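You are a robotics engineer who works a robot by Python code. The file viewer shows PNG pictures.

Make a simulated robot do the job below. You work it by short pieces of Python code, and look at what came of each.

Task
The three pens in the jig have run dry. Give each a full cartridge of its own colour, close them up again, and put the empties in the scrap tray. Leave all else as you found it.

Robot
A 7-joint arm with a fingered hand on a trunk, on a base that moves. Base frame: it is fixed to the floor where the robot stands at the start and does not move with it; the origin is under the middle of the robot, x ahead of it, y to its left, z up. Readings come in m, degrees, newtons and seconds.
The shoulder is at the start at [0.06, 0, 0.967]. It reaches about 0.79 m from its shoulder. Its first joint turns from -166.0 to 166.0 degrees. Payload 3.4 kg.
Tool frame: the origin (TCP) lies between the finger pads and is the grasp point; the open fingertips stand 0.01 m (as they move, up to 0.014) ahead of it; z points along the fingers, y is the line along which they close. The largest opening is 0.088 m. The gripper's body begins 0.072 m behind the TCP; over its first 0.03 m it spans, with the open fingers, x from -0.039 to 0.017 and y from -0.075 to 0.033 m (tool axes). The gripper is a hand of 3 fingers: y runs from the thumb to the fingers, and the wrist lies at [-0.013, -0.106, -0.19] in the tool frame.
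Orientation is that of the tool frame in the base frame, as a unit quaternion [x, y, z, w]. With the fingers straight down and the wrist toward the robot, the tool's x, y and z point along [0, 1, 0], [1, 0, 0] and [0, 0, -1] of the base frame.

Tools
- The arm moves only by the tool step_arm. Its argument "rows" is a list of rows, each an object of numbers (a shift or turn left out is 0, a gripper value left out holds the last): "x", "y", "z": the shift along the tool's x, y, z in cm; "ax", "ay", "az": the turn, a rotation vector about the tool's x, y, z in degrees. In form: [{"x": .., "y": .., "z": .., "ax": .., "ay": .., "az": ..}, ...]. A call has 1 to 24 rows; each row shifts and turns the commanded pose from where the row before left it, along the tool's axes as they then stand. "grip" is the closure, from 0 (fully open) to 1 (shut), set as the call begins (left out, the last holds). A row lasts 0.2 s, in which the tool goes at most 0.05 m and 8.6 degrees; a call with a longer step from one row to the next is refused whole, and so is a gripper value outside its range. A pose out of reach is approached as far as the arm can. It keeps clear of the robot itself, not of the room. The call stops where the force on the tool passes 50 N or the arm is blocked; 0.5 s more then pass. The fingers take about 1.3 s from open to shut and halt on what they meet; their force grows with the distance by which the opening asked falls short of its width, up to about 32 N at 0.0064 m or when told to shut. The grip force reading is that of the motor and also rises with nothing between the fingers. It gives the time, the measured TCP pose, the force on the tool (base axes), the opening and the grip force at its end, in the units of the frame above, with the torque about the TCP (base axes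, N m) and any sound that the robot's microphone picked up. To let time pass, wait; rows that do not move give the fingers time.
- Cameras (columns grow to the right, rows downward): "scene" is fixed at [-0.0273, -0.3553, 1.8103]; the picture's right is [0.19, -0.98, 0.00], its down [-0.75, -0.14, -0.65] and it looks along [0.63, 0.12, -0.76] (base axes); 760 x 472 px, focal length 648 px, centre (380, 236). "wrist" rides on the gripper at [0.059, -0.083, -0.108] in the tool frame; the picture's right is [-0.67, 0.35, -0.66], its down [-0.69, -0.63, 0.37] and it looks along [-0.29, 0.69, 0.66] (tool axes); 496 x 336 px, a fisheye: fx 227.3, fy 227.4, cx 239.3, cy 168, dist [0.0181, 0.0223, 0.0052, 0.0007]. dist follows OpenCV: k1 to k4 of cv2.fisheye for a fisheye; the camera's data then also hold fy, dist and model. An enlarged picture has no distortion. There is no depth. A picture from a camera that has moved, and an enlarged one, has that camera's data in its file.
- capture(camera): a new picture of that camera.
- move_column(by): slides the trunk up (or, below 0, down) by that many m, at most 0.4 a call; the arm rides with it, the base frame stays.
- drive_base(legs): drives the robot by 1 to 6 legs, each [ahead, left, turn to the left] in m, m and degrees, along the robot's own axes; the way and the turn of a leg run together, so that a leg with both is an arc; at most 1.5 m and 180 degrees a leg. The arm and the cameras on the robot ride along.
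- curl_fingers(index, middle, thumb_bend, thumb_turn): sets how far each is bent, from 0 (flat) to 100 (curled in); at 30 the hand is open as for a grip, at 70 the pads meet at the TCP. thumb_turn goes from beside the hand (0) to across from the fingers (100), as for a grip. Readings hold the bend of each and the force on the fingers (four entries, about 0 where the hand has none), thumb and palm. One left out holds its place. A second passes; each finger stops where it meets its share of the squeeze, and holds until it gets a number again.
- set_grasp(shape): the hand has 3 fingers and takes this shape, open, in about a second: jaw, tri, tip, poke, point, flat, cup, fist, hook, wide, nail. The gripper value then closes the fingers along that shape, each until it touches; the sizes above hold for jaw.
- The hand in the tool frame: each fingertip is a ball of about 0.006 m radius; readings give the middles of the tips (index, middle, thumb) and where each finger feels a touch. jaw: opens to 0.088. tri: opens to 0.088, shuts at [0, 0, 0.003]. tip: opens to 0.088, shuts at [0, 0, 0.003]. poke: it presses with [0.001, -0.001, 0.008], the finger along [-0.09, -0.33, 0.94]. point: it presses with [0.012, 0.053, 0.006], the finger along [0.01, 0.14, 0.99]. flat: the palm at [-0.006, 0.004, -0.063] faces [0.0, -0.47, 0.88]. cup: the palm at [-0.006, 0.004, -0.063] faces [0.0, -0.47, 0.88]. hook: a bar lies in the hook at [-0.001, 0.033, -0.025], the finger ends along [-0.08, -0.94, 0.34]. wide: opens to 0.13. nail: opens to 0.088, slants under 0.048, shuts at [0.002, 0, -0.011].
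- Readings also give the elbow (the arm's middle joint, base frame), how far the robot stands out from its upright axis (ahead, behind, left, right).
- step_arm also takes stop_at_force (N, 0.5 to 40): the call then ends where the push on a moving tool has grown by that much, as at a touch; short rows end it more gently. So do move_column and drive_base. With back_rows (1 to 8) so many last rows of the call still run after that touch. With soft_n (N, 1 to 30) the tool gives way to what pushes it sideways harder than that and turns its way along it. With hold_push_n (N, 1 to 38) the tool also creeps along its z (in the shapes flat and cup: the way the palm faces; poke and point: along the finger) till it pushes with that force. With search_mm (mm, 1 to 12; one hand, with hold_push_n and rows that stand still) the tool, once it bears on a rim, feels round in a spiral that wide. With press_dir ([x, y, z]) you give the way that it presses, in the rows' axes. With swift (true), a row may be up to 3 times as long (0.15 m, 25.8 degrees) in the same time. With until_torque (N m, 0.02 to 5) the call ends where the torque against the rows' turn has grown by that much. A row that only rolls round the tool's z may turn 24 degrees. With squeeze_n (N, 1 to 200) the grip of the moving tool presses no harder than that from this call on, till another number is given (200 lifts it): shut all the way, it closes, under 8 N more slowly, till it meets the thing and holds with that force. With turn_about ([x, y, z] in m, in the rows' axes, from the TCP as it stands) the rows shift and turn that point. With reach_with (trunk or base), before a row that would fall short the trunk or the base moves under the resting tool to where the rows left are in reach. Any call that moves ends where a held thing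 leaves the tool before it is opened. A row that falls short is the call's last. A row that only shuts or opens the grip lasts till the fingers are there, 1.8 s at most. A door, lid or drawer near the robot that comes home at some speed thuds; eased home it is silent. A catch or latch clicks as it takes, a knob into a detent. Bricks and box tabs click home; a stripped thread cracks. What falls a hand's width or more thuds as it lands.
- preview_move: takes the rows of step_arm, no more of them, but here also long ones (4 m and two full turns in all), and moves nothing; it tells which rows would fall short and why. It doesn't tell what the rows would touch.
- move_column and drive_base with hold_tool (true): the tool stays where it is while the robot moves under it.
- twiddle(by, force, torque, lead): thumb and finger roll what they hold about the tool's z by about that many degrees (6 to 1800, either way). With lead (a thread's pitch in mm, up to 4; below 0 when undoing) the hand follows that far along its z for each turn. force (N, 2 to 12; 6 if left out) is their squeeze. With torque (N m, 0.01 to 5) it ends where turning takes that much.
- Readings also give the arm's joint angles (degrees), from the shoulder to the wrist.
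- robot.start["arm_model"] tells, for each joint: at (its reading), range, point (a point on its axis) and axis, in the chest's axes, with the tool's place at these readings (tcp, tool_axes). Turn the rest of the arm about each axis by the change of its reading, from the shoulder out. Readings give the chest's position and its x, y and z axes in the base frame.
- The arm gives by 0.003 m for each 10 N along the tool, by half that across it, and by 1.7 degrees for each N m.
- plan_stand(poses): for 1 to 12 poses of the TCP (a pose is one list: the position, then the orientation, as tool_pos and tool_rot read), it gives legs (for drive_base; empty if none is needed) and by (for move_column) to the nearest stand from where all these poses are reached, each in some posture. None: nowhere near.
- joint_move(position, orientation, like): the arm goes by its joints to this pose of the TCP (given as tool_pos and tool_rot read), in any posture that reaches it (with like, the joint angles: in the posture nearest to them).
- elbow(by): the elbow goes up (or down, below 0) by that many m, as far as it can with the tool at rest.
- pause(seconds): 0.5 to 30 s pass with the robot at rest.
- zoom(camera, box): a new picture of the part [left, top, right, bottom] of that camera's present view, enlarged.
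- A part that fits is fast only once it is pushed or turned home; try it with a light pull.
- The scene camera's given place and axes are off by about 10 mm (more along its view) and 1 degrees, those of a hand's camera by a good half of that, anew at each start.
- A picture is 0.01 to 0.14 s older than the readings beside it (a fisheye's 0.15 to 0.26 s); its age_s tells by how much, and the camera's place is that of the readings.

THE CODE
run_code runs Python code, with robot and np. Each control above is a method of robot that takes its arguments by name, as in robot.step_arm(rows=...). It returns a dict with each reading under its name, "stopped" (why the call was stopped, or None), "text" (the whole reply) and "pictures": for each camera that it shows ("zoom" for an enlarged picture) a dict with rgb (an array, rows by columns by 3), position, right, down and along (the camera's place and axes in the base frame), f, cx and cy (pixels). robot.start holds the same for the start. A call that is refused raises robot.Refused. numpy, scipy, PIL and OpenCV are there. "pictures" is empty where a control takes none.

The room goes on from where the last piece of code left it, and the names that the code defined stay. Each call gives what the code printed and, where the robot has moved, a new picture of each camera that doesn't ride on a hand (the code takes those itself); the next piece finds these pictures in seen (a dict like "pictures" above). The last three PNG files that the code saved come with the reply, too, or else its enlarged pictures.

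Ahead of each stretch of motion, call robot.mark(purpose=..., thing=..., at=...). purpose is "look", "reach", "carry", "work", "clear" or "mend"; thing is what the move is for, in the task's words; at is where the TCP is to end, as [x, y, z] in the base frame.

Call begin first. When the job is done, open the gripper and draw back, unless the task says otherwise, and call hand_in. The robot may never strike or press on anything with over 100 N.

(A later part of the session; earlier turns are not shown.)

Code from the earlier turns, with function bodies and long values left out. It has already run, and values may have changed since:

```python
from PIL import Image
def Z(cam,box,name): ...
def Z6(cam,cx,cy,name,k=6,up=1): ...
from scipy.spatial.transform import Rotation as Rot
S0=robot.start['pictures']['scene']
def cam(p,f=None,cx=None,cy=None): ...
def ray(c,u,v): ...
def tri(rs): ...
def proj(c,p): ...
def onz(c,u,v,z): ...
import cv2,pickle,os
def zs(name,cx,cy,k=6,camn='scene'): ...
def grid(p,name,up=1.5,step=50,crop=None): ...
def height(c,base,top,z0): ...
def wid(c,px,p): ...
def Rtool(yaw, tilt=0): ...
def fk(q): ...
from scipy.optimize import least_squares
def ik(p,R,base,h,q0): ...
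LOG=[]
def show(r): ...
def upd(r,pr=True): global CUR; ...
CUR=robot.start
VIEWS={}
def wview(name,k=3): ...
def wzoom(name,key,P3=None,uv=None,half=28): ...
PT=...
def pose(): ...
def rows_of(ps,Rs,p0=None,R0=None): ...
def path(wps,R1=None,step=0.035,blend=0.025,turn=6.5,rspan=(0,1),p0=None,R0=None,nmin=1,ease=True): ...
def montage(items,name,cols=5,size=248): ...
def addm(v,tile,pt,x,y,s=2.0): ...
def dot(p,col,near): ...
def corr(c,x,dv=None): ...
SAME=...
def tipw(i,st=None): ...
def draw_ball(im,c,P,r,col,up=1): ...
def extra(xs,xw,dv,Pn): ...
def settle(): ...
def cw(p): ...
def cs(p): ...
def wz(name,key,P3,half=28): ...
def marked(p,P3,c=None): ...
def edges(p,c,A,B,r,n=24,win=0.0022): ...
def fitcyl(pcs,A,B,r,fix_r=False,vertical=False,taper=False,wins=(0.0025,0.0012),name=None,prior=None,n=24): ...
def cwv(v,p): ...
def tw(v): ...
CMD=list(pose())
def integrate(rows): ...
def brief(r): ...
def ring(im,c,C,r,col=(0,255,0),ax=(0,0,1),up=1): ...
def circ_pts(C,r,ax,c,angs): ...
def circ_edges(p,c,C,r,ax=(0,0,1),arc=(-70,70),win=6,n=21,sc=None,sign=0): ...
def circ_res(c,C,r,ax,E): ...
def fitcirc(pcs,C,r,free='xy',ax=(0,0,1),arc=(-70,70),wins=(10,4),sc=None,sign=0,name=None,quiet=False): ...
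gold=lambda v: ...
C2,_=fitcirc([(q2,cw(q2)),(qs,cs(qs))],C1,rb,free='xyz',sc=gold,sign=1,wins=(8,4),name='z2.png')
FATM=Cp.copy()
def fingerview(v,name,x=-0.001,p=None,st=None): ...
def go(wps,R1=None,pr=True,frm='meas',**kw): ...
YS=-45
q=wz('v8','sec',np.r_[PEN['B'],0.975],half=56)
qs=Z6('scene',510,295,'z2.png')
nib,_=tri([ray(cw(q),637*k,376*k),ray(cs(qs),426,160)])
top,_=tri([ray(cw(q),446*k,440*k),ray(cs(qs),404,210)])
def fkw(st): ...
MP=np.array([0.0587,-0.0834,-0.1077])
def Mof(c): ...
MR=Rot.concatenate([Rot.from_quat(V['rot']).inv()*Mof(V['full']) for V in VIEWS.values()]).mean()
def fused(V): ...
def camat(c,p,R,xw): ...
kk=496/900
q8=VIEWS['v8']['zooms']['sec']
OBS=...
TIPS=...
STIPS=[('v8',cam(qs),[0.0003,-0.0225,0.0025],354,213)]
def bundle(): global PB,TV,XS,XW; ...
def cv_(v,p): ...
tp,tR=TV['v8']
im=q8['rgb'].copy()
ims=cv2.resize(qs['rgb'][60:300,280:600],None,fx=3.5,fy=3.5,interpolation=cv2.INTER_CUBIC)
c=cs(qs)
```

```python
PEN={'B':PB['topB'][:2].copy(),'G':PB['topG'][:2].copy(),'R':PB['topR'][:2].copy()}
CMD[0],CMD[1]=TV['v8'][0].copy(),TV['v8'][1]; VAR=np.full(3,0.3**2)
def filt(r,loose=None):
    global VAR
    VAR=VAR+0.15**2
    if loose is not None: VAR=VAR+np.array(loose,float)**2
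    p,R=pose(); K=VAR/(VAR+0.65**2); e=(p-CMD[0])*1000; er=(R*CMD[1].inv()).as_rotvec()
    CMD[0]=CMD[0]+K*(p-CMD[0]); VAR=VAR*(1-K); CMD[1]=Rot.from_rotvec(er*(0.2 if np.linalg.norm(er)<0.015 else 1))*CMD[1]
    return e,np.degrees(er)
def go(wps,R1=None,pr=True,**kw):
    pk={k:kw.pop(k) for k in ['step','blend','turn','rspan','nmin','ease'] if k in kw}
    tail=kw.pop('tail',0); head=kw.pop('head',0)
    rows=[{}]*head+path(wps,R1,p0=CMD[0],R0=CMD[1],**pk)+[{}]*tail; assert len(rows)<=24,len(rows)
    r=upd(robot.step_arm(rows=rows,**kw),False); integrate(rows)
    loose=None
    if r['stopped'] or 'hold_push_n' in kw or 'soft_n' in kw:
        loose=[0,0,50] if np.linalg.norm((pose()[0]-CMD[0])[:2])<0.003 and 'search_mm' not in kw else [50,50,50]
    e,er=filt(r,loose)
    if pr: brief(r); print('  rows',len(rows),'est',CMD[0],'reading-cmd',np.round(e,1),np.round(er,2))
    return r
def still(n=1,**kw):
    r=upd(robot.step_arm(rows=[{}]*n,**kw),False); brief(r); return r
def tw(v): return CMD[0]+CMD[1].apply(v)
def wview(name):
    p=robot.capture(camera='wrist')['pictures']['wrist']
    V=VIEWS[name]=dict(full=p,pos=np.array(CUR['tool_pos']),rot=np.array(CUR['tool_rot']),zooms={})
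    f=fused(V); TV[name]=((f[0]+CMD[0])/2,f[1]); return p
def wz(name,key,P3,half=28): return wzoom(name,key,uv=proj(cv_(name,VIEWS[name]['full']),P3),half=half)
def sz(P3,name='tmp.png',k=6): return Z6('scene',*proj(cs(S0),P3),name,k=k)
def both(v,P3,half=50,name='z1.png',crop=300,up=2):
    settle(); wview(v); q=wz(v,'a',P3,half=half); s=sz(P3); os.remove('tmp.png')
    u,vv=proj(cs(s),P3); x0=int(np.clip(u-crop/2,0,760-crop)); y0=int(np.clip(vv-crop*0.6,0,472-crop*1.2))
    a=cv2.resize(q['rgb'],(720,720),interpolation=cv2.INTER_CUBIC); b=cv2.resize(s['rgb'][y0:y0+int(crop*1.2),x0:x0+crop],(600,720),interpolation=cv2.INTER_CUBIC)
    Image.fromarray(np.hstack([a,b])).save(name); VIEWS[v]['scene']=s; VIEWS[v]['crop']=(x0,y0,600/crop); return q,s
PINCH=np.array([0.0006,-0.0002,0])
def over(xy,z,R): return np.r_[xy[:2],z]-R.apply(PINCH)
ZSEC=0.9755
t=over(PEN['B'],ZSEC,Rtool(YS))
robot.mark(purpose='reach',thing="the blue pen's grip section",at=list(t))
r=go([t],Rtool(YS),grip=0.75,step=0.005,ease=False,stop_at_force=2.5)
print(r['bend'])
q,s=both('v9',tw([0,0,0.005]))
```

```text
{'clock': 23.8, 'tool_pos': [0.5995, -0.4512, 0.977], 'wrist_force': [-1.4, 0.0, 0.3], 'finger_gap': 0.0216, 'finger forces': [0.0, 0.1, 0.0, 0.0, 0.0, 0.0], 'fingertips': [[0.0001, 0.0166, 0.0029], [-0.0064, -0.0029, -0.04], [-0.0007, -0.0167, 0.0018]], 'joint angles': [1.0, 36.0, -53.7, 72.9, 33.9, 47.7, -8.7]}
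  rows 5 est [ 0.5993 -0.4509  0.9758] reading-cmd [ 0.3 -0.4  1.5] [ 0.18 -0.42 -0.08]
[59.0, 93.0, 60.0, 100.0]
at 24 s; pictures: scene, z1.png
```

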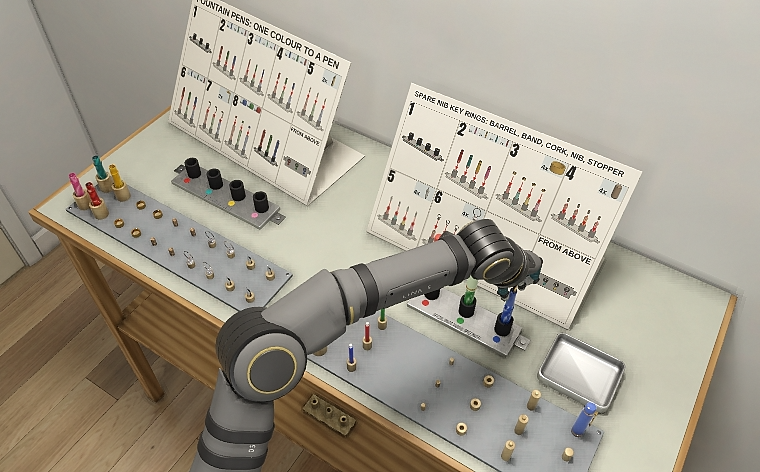

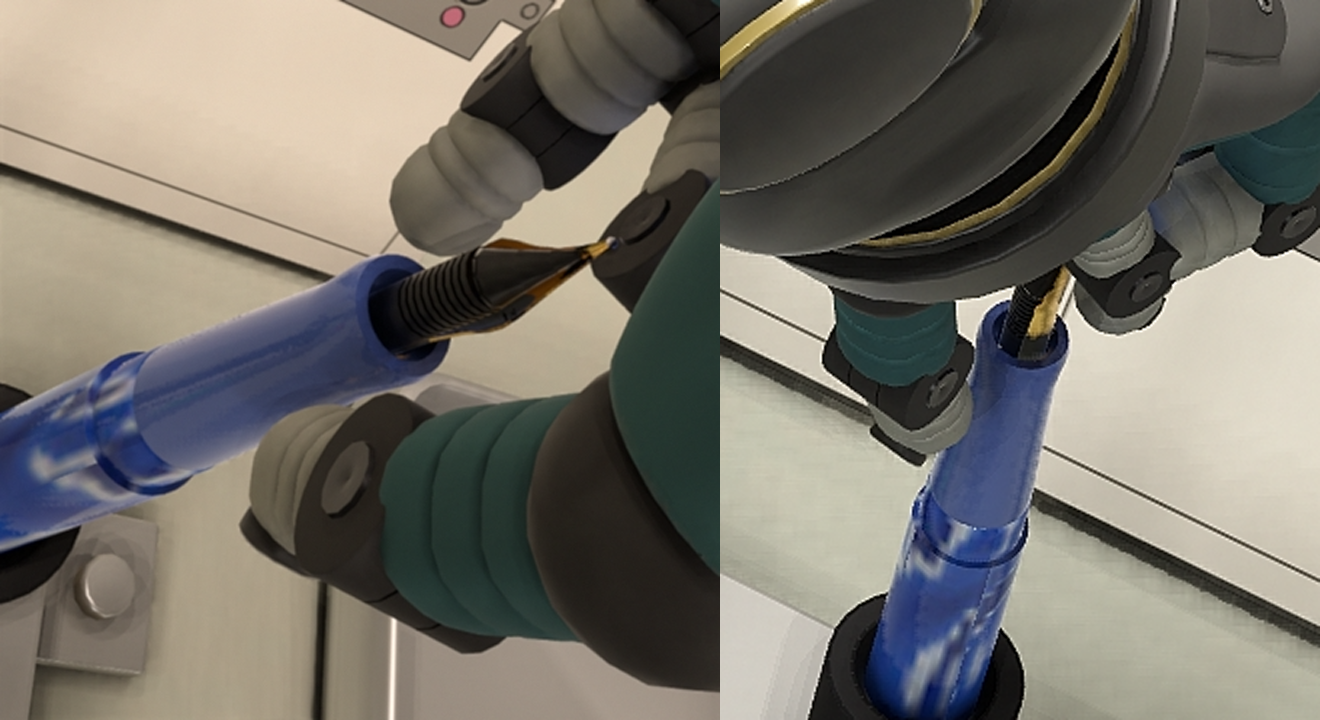

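```python
robot.mark(purpose='work',thing="the blue pen's grip section",at=list(CMD[0]+[0,0,0.003]))
r=upd(robot.twiddle(by=-360,force=7,lead=-1.2),False); print(r['text'])
e=filt(r,[0.5,0.5,50]); print(e,CMD[0])
q,s=both('v10',tw([0,0,0.015]))
```

```text
clock: 76.0
tool_pos: [0.5986, -0.4448, 0.9918]
tool_rot: [0.664, 0.747, 0.011, 0.005]
wrist_force: [-0.3, 1.9, -0.3]
moment: [0.02, 0.03, -0.01]
finger_gap: 0.0
grasp_force: 6.8
shape: tip
bend: [71.0, 100.0, 70.0, 100.0]
finger forces: [0.0, 0.0, 0.1, 0.1, 0.1, 0.0]
fingertips: [[0.0014, 0.0033, 0.0032], [-0.0073, -0.0019, -0.0489], [0.0012, -0.0017, 0.0024]]
joint angles: [39.4, 38.4, -11.1, 53.1, 40.2, 68.7, -61.6]
elbow: [0.2814, -0.2432, 1.1491]
trunk travel left (down, up): [-0.439, 0.151]
robot x, y, heading: [0.0797, -0.1176, -0.0]
stands out: [0.555, 0.276, 0.27, 0.405]
chest position: [0.0793, -0.1188, 0.9654]
chest axes: [[1.0, 0.0, 0.0002], [0.0, 1.0, -0.0001], [-0.0002, 0.0001, 1.0]]
fingers rolled: -290.0
strokes: 5
stopped: it has come off its thread and is still held
(array([-0.6905,  6.0653, 15.9848]), array([-0.1198, -1.3695, 51.745 ])) [ 0.599  -0.4481  0.9918]
at 76 s; pictures: scene, z1.png
```

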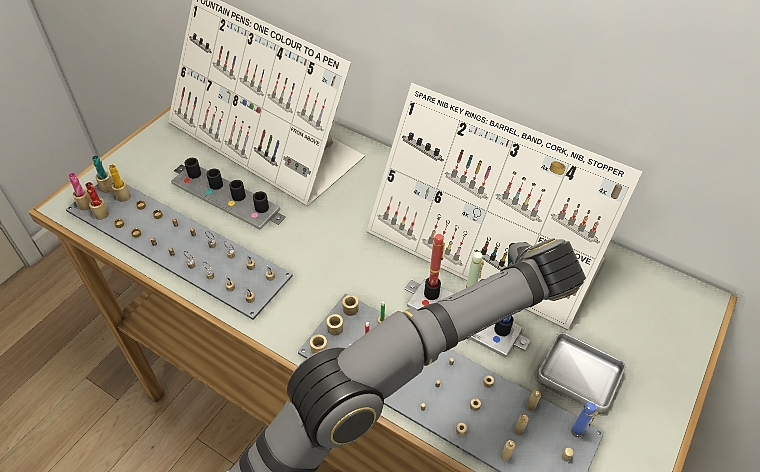

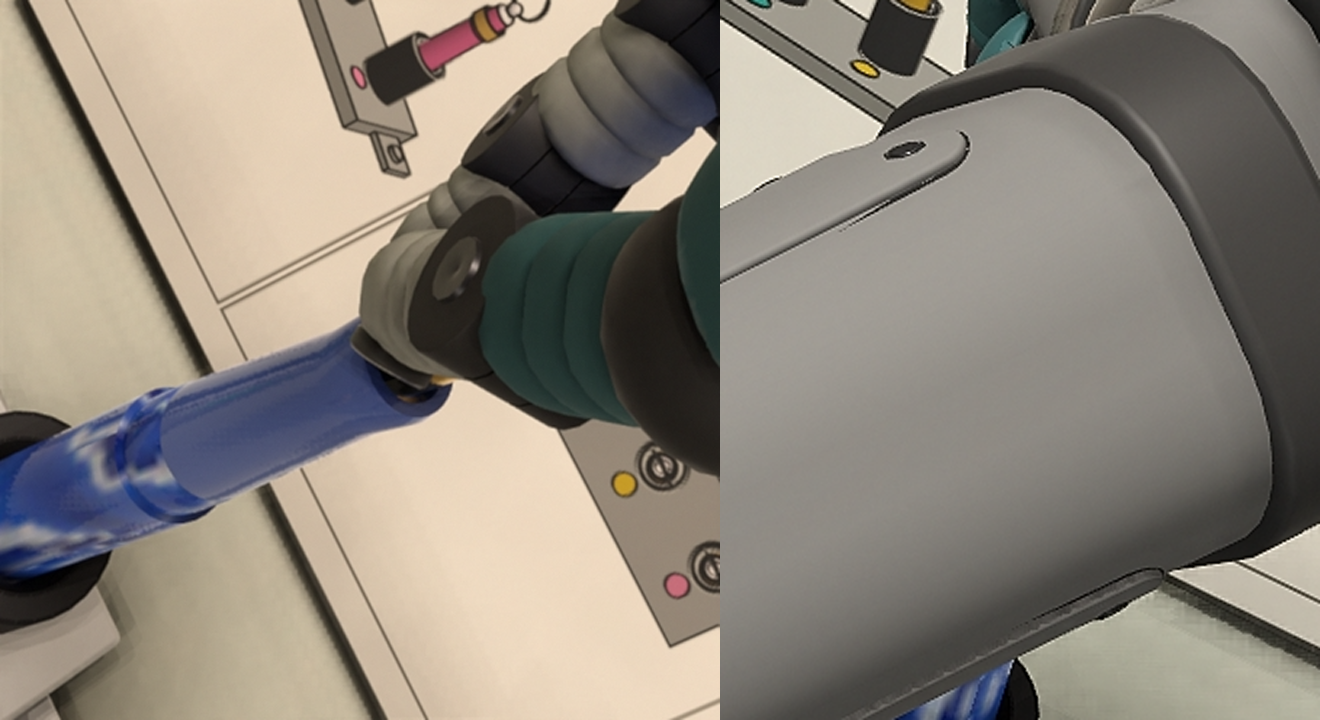

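```python
CMD[0],CMD[1]=fused(VIEWS['v10']); TV['v10']=(CMD[0].copy(),CMD[1]); VAR=np.full(3,0.5**2)
Image.fromarray(VIEWS['v10']['full']['rgb']).resize((992,672),Image.LANCZOS).save('z1.png')
q=wz('v10','b',PB['secB'],half=26); im=(255*(q['rgb']/255.)**0.7).astype(np.uint8); ring(im,cv_('v10',q),PB['secB'],0.0057); Image.fromarray(im).resize((900,900),Image.LANCZOS).save('z2.png')
q=wz('v10','c',np.r_[PEN['B'],0.935],half=26); Image.fromarray(q['rgb']).resize((900,900),Image.LANCZOS).save('z3.png')
print('axis in tool',CMD[1].inv().apply(PB['secB']-CMD[0]))
r=robot.pause(seconds=0.5); print(r['mean force'],r['finger forces'],r.get('touch'))
```

```text
axis in tool [-0.0044  0.0005  0.0147]
[-0.93, 1.82, -0.61] [0.0, 0.0, 0.0, 0.0, 0.1, 0.0] None
at 77 s; pictures: scene, z1.png, z2.png, z3.png
```

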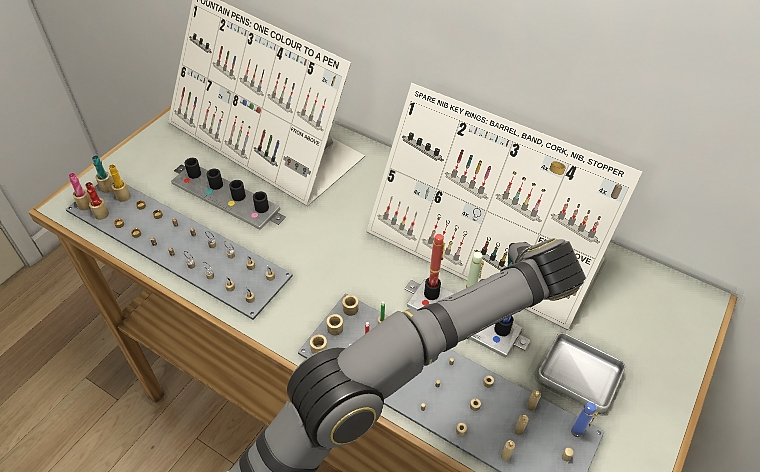

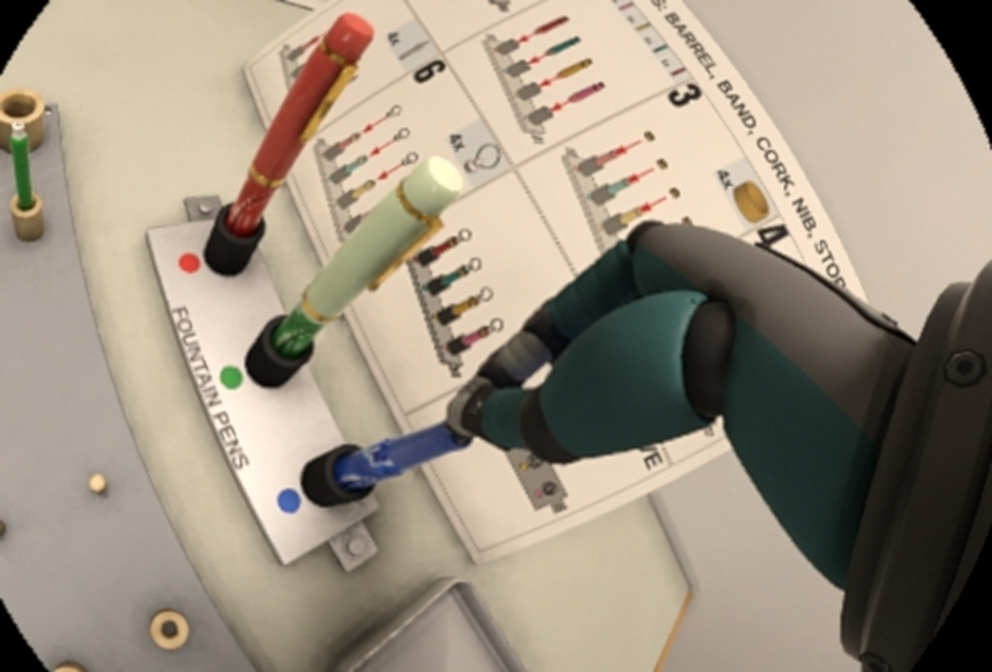

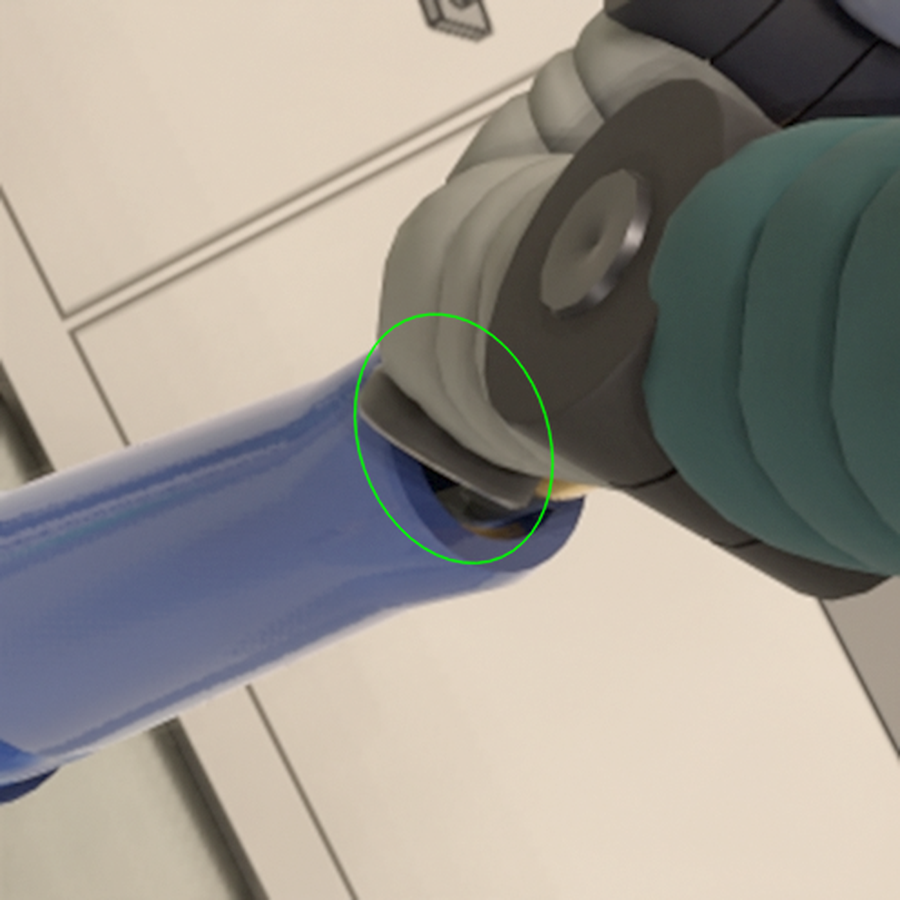

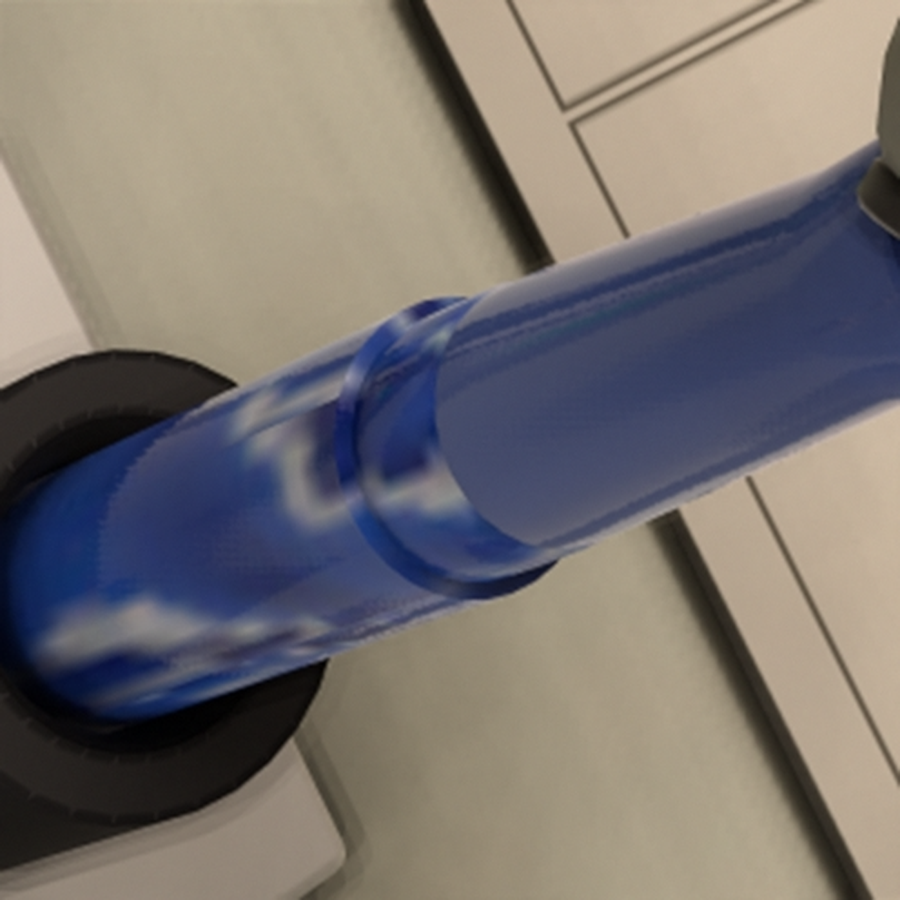

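```python
robot.mark(purpose='mend',thing="the blue pen's grip section",at=list(CMD[0]))
r=still(1,grip=0.68); print(r.get("joints allow a turn about the tool's z of"))
settle(); wview('v11')
q=wz('v11','a',np.r_[PEN['B'],0.972],half=44); im=(255*(q['rgb']/255.)**0.8).astype(np.uint8); Image.fromarray(im).resize((900,900),Image.LANCZOS).save('z1.png')
def resect(v,keys=('rdot','gdot','bdot'),pr=True):
    """true hand pose of a view from the jig's dots"""
    p0,R0=TV[v]; ob=[]
    for k in keys:
        uv=proj(cv_(v,VIEWS[v]['full']),PB[k])
        if not(12<uv[0]<484 and 12<uv[1]<324): continue
        p=wz(v,k,PB[k],half=22); pr_=proj(cv_(v,p),PB[k])
        try: c,a=dot(p,k[0],pr_)
        except ValueError: continue
        P=np.array([proj(cv_(v,p),PB[k]+0.0056*np.array([np.cos(t),np.sin(t),0])) for t in np.linspace(0,6.28,40)],np.float32); a0=cv2.contourArea(P)
        if 0.7<a/a0<1.4 and np.linalg.norm(c-pr_)<60: ob.append((k,cam(p),c))
    def f(x):
        r=[]
        for k,c,uv in ob: r+=list((proj(camat(c,p0+x[:3],Rot.from_rotvec(x[3:])*R0,XW),PB[k])-uv)/2.0)
        return np.r_[r,x[:3]/0.0006,x[3:]/0.0012]
    s=least_squares(f,np.zeros(6),x_scale=0.001); TV[v]=(p0+s.x[:3],Rot.from_rotvec(s.x[3:])*R0)
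    if pr: print('resect',[o[0] for o in ob],TV[v][0],np.round(s.x[:3]*1000,1),np.round(np.degrees(s.x[3:]),2),'res',np.round(s.fun[:-6],1))
    return ob
resect('v11')
c=cv_('v11',q); im=q['rgb'].copy(); ring(im,c,PB['secB'],0.0057)
for a in range(0,360,45):
    u,v=proj(c,np.r_[PEN['B']+0.0022*np.array([np.cos(np.radians(a)),np.sin(np.radians(a))]),1.0007]); cv2.circle(im,(int(round(u)),int(round(v))),1,(255,0,0),-1)
    if a%90==0: cv2.putText(im,str(a),(int(u)+2,int(v)),0,0.3,(255,0,0),1)
Image.fromarray(im).resize((1000,1000),Image.LANCZOS).save('z2.png')
```

```text
{'clock': 77.7, 'tool_pos': [0.5987, -0.4453, 0.9919], 'wrist_force': [0.4, 0.3, 0.2], 'mean force': [-0.21, 0.61, 0.13], 'finger_gap': 0.0268, 'finger forces': [0.1, 0.0, 0.0, 0.1, 0.0, 0.1], 'fingertips': [[0.0004, 0.02, 0.0029], [-0.0074, -0.0035, -0.0387], [0.0, -0.0206, 0.0026]], 'joint angles': [39.4, 38.5, -11.1, 53.0, 40.2, 68.7, -61.6]}
[110.0, -20.0]
resect ['rdot', 'gdot', 'bdot'] [ 0.5987 -0.4461  0.9908] [ 0.5  0.3 -0.5] [-0.01 -0.01 -0.  ] res [ 0.2  0.8 -0.1 -0.1 -0.2 -0.8]
at 78 s; pictures: scene, z1.png, z2.png
```

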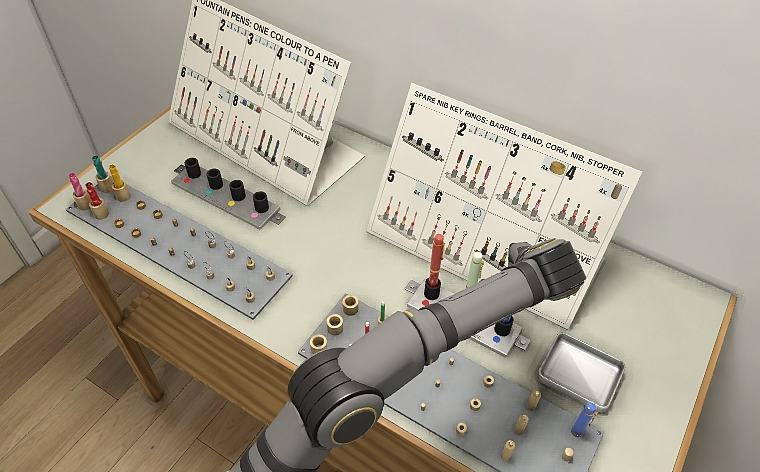

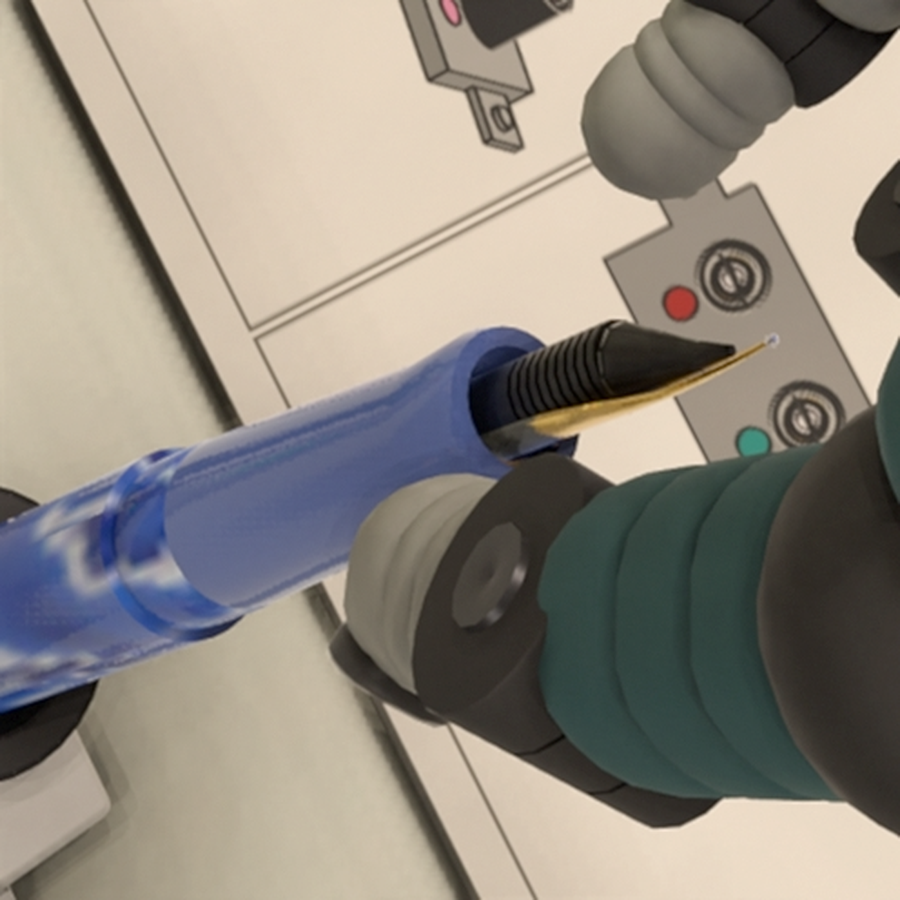

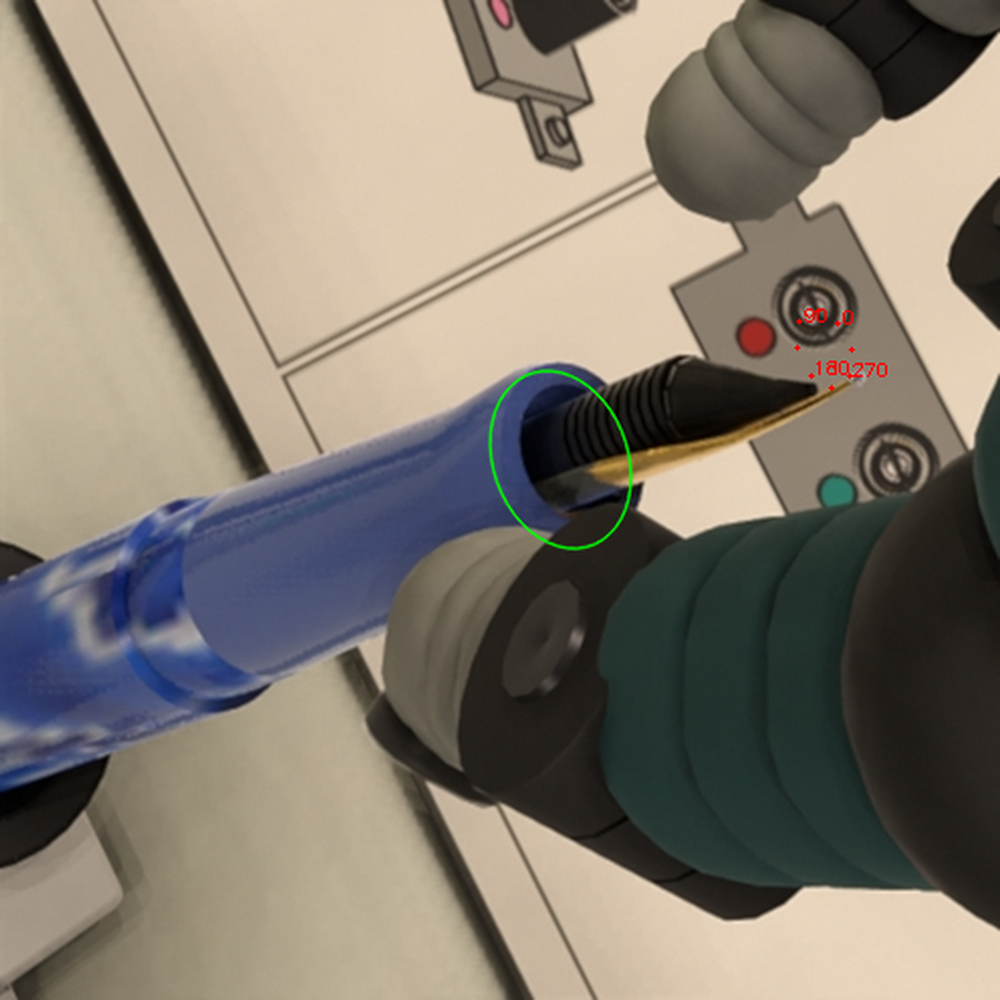

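```python
CMD[0],CMD[1]=TV['v11'][0].copy(),TV['v11'][1]; VAR=np.full(3,0.35**2)
R1=Rtool(-70); PINCH=np.array([0.001,-0.0002,0])
t=over(PEN['B'],0.974,R1)
rows=path([t+[0,0,0.012]],R1,p0=CMD[0],R0=CMD[1],turn=8)
print(robot.preview_move(rows=rows)['text'])
robot.mark(purpose='mend',thing="the blue pen's grip section",at=list(t))
r=go([t+[0,0,0.009]],R1,turn=8,grip=0.72)
r=go([t],R1,step=0.004,ease=False,stop_at_force=2.5)
print(r['bend'],r.get("joints allow a turn about the tool's z of"))
q,s=both('v12',tw([0,0,0.005])); resect('v12')
```

```text
every row is in reach
fingertips at the last pose, as now bent (base frame): [[0.605, -0.47, 0.982], [0.59, -0.451, 1.024], [0.591, -0.431, 0.982]]
{'clock': 80.4, 'tool_pos': [0.5978, -0.4505, 0.981], 'wrist_force': [0.4, -0.8, 0.1], 'finger_gap': 0.0226, 'finger forces': [0.1, 0.1, 0.1, 0.1, 0.0, 0.0], 'fingertips': [[-0.0006, 0.0178, 0.0032], [-0.007, -0.0028, -0.04], [-0.0004, -0.0189, 0.0025]], 'joint angles': [2.1, 37.2, -46.6, 66.1, 7.2, 54.1, 32.7]}
  rows 11 est [ 0.5984 -0.4507  0.9825] reading-cmd [-0.8  0.2 -2. ] [-0.09 -0.13  0.04]
{'clock': 81.5, 'tool_pos': [0.5987, -0.4521, 0.9728], 'wrist_force': [0.4, 0.1, 0.3], 'finger_gap': 0.0226, 'finger forces': [0.0, 0.1, 0.1, 0.0, 0.0, 0.0], 'fingertips': [[-0.0006, 0.0178, 0.0032], [-0.007, -0.0028, -0.04], [-0.0004, -0.0189, 0.0025]], 'joint angles': [2.0, 37.5, -46.5, 67.3, 7.2, 52.8, 32.8]}
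  rows 3 est [ 0.5987 -0.4511  0.9737] reading-cmd [ 0.1 -1.4 -1.2] [-0.    0.    0.39]
[58.0, 93.0, 59.0, 100.0] [40.0, -90.0]
resect ['rdot', 'gdot', 'bdot'] [ 0.5985 -0.4512  0.9743] [-0.1  0.4  0.4] [ 0.01  0.01 -0.01] res [-0.3 -0.2 -0.7 -0.1  0.9  0.2]
at 81 s; pictures: scene, z1.png
```

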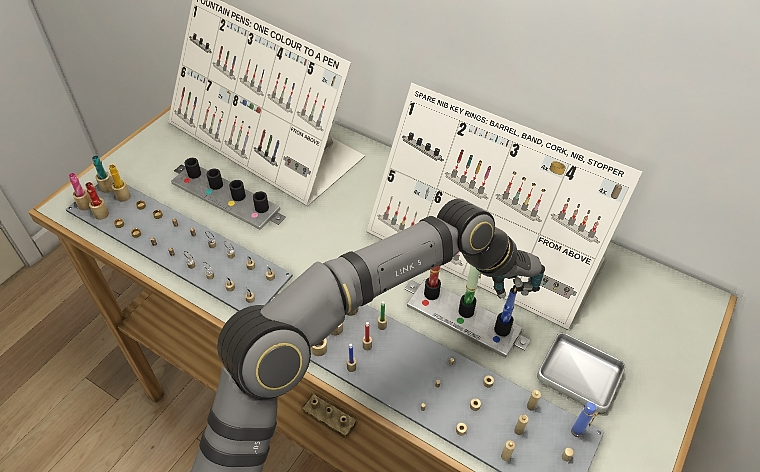

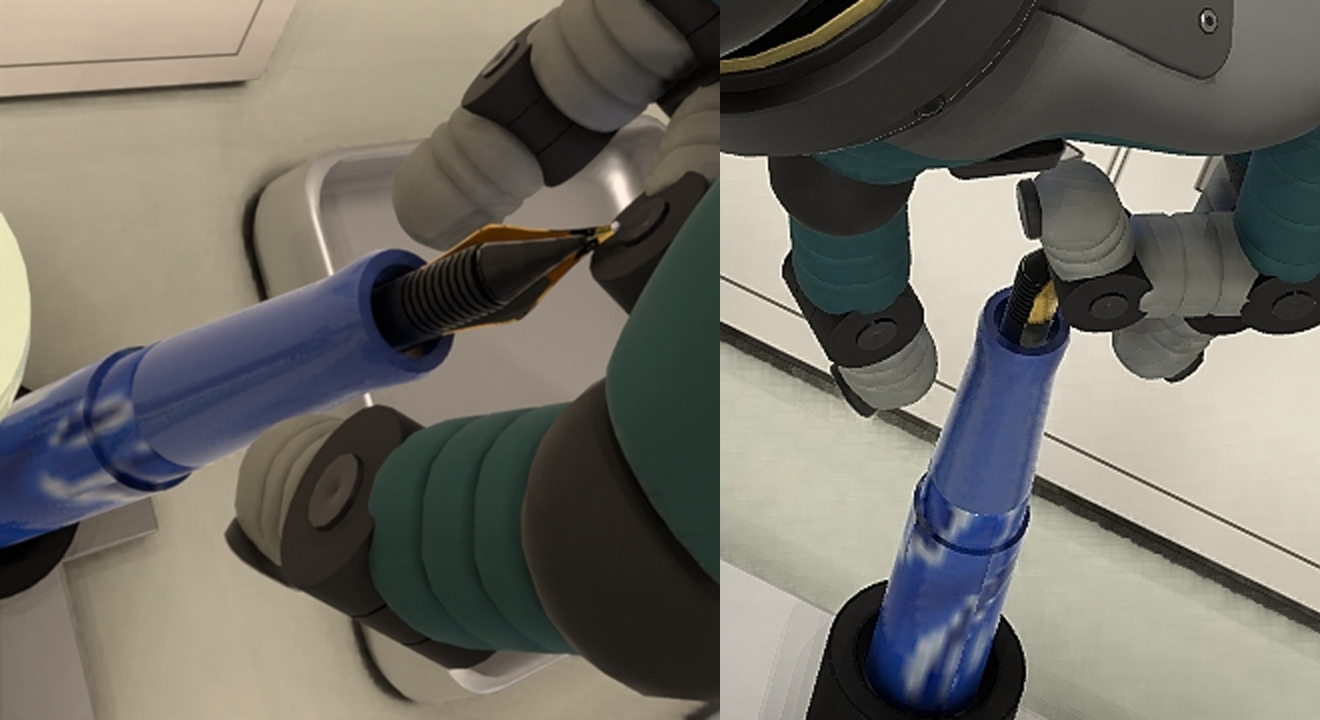

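```python
CMD[0]=(CMD[0]+TV['v12'][0])/2
robot.mark(purpose='work',thing="the blue pen's grip section",at=list(CMD[0]+[0,0,0.008]))
r=still(1,grip=1,squeeze_n=28); print(r.get('touch'),r['moment'])
G0=(CMD[0].copy(),CMD[1])
r=go([CMD[0]+[0,0,0.008]],step=0.002,ease=False,stop_at_force=14); print(r['text'])
q,s=both('v13',tw([0,0,0.015]))
```

```text
{'clock': 83.0, 'tool_pos': [0.5982, -0.4534, 0.9732], 'wrist_force': [-1.6, -1.9, 0.0], 'mean force': [-0.36, -1.03, 0.12], 'finger_gap': 0.0019, 'finger forces': [27.4, 0.0, 0.1, 0.0, 25.4, 0.0], 'fingertips': [[0.0003, 0.0071, 0.0034], [-0.0067, -0.0029, -0.045], [-0.0008, -0.0101, 0.0023]], 'joint angles': [1.9, 37.4, -46.6, 67.5, 7.2, 52.6, 32.9]}
[[0.0009, 0.0051, 0.0036], None, [0.0, -0.0065, 0.0019]] [-0.07, -0.02, -0.05]
{'clock': 84.4, 'tool_pos': [0.599, -0.4523, 0.9752], 'wrist_force': [-2.1, -2.6, -11.3], 'finger_gap': 0.0014, 'finger forces': [26.1, 0.0, 0.1, 0.0, 24.1, 0.0], 'fingertips': [[0.0003, 0.0071, 0.0034], [-0.0076, -0.0026, -0.0487], [-0.0008, -0.0101, 0.0023]], 'joint angles': [2.1, 37.4, -46.5, 66.9, 7.1, 53.4, 32.8]}
  rows 5 est [ 0.5987 -0.4514  0.9805] reading-cmd [ 0.4 -1.2 -6.8] [0.19 0.27 0.07]
clock: 84.4
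tool_pos: [0.599, -0.4523, 0.9752]
tool_rot: [0.985, 0.175, -0.002, -0.002]
wrist_force: [-2.1, -2.6, -11.3]
moment: [-0.09, -0.03, -0.01]
finger_gap: 0.0014
grasp_force: 27.6
shape: tip
bend: [66.0, 100.0, 66.0, 100.0]
finger forces: [26.1, 0.0, 0.1, 0.0, 24.1, 0.0]
fingertips: [[0.0003, 0.0071, 0.0034], [-0.0076, -0.0026, -0.0487], [-0.0008, -0.0101, 0.0023]]
touch: [[0.0011, 0.0059, 0.0038], -, [0.0, -0.007, 0.0019]]
joint angles: [2.1, 37.4, -46.5, 66.9, 7.1, 53.4, 32.8]
elbow: [0.3172, -0.1522, 1.1596]
joints allow a turn about the tool's z of: [40.0, -90.0]
trunk travel left (down, up): [-0.439, 0.151]
robot x, y, heading: [0.0797, -0.1176, -0.0]
stands out: [0.558, 0.276, 0.27, 0.373]
chest position: [0.0797, -0.1199, 0.9649]
chest axes: [[1.0, -0.0001, -0.0005], [0.0001, 1.0, 0.0007], [0.0005, -0.0007, 1.0]]
at 84 s; pictures: scene, z1.png
```

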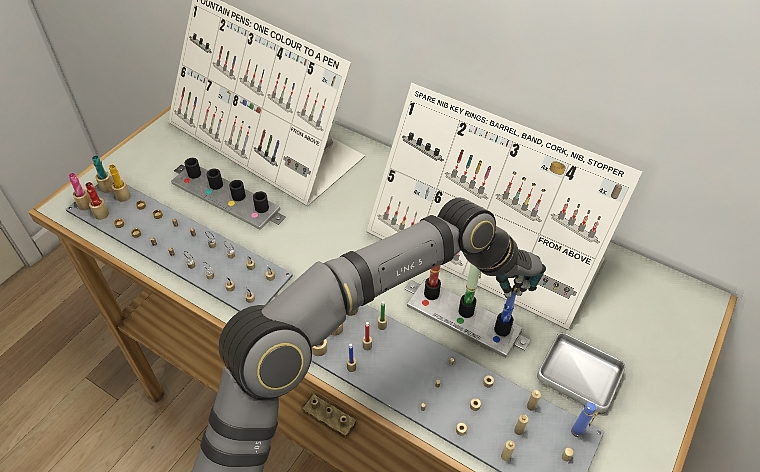

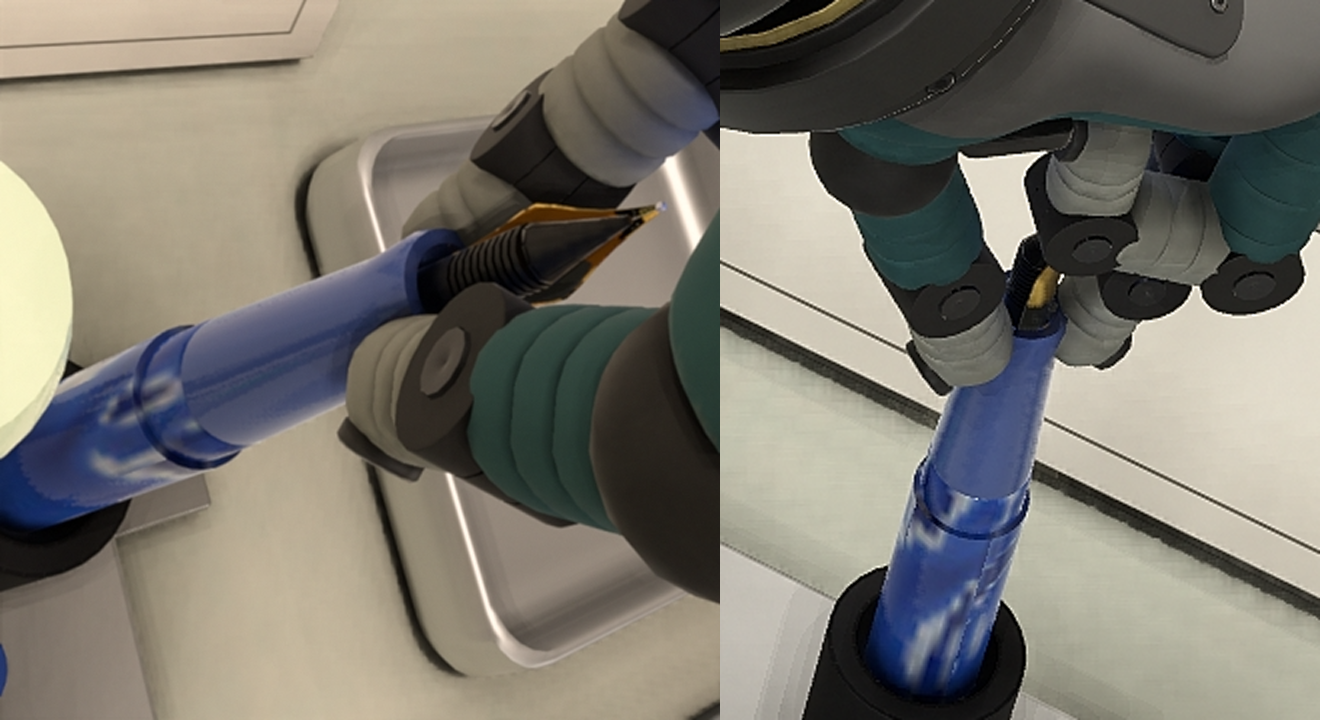

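```python
CMD[0],CMD[1]=G0[0]+[0,0,0.008],G0[1]
def raw(rows,pr=True,**kw):
    r=upd(robot.step_arm(rows=rows,**kw),False); integrate(rows)
    if pr: brief(r); print('  moment',r['moment'],'yaw',round(yaw_of(pose()[1]),1),'cmd yaw',round(yaw_of(CMD[1]),1),'reading-cmd',np.round((pose()[0]-CMD[0])*1000,1))
    return r
def yaw_of(R): y=R.apply([0,1,0]); return float(np.degrees(np.arctan2(y[1],y[0])))
robot.mark(purpose='work',thing="the blue pen's grip section",at=list(G0[0]+[0,0,0.001]))
r=raw([{'z':0.35},{'z':0.35}]+[{'az':-6}]*6+[{},{}],until_torque=0.3)
q,s=both('v14',tw([0,0,0.005]))
```

```text
{'clock': 86.6, 'tool_pos': [0.5965, -0.4551, 0.9732], 'wrist_force': [-4.3, -8.0, 0.1], 'mean force': [-4.28, -6.72, 0.18], 'finger_gap': 0.0016, 'finger forces': [30.7, 0.0, 0.0, 0.0, 25.7, 0.1], 'fingertips': [[0.0003, 0.0071, 0.0034], [-0.0076, -0.0026, -0.0487], [0.0059, -0.0097, 0.002]], 'joint angles': [20.8, 29.3, -25.6, 72.1, 21.5, 45.3, -15.6]}
  moment [-0.15, -0.03, -0.08] yaw -34.2 cmd yaw -33.9 reading-cmd [-2.1 -4.  -1.8]
at 87 s; pictures: scene, z1.png
```

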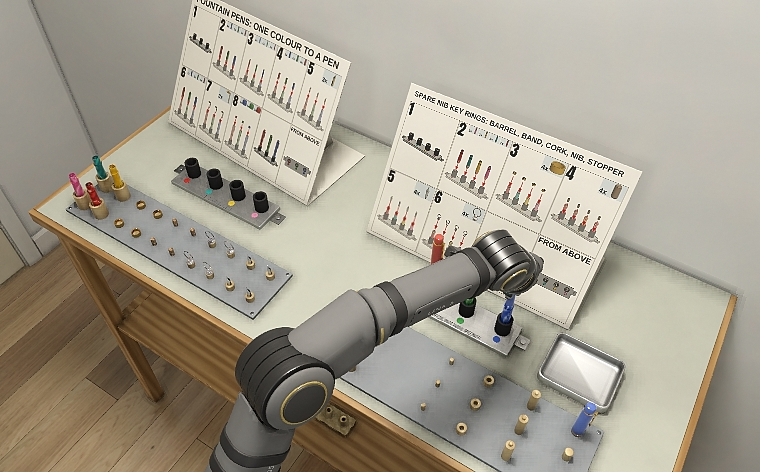

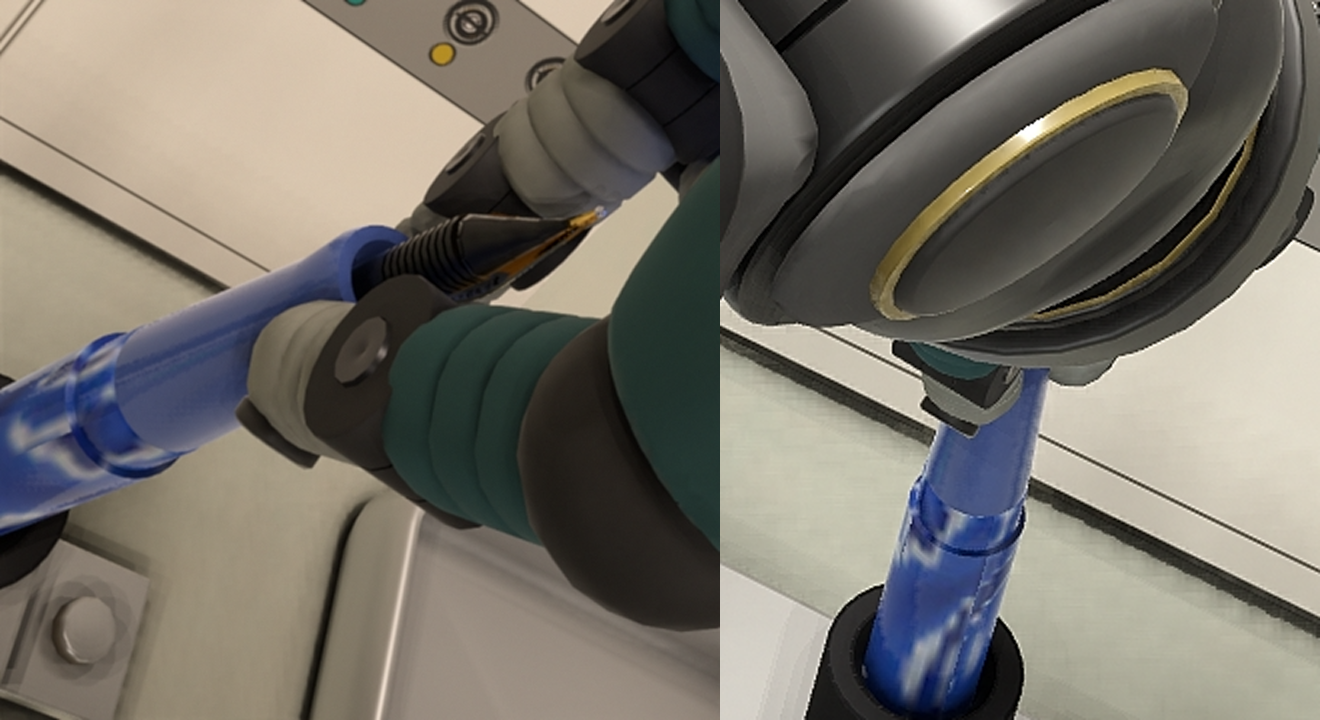

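```python
def zs2(cx,cy,w,name,up):
    p=Z6('scene',cx,cy,'tmp.png',k=6); os.remove('tmp.png'); k=p['f']/S0['f']
    u=(cx-S0['cx'])*k+p['cx']; v=(cy-S0['cy'])*k+p['cy']; h=int(w*k/2)
    im=p['rgb'][max(int(v-h),0):int(v+h),max(int(u-h),0):int(u+h)]
    Image.fromarray(im).resize((im.shape[1]*up,im.shape[0]*up),Image.LANCZOS).save(name)
zs2(291,70,72,'z1.png',3); zs2(296,56,26,'z2.png',7); zs2(232,268,78,'z3.png',2)
```

```text
at 87 s; pictures: z1.png, z2.png, z3.png
```

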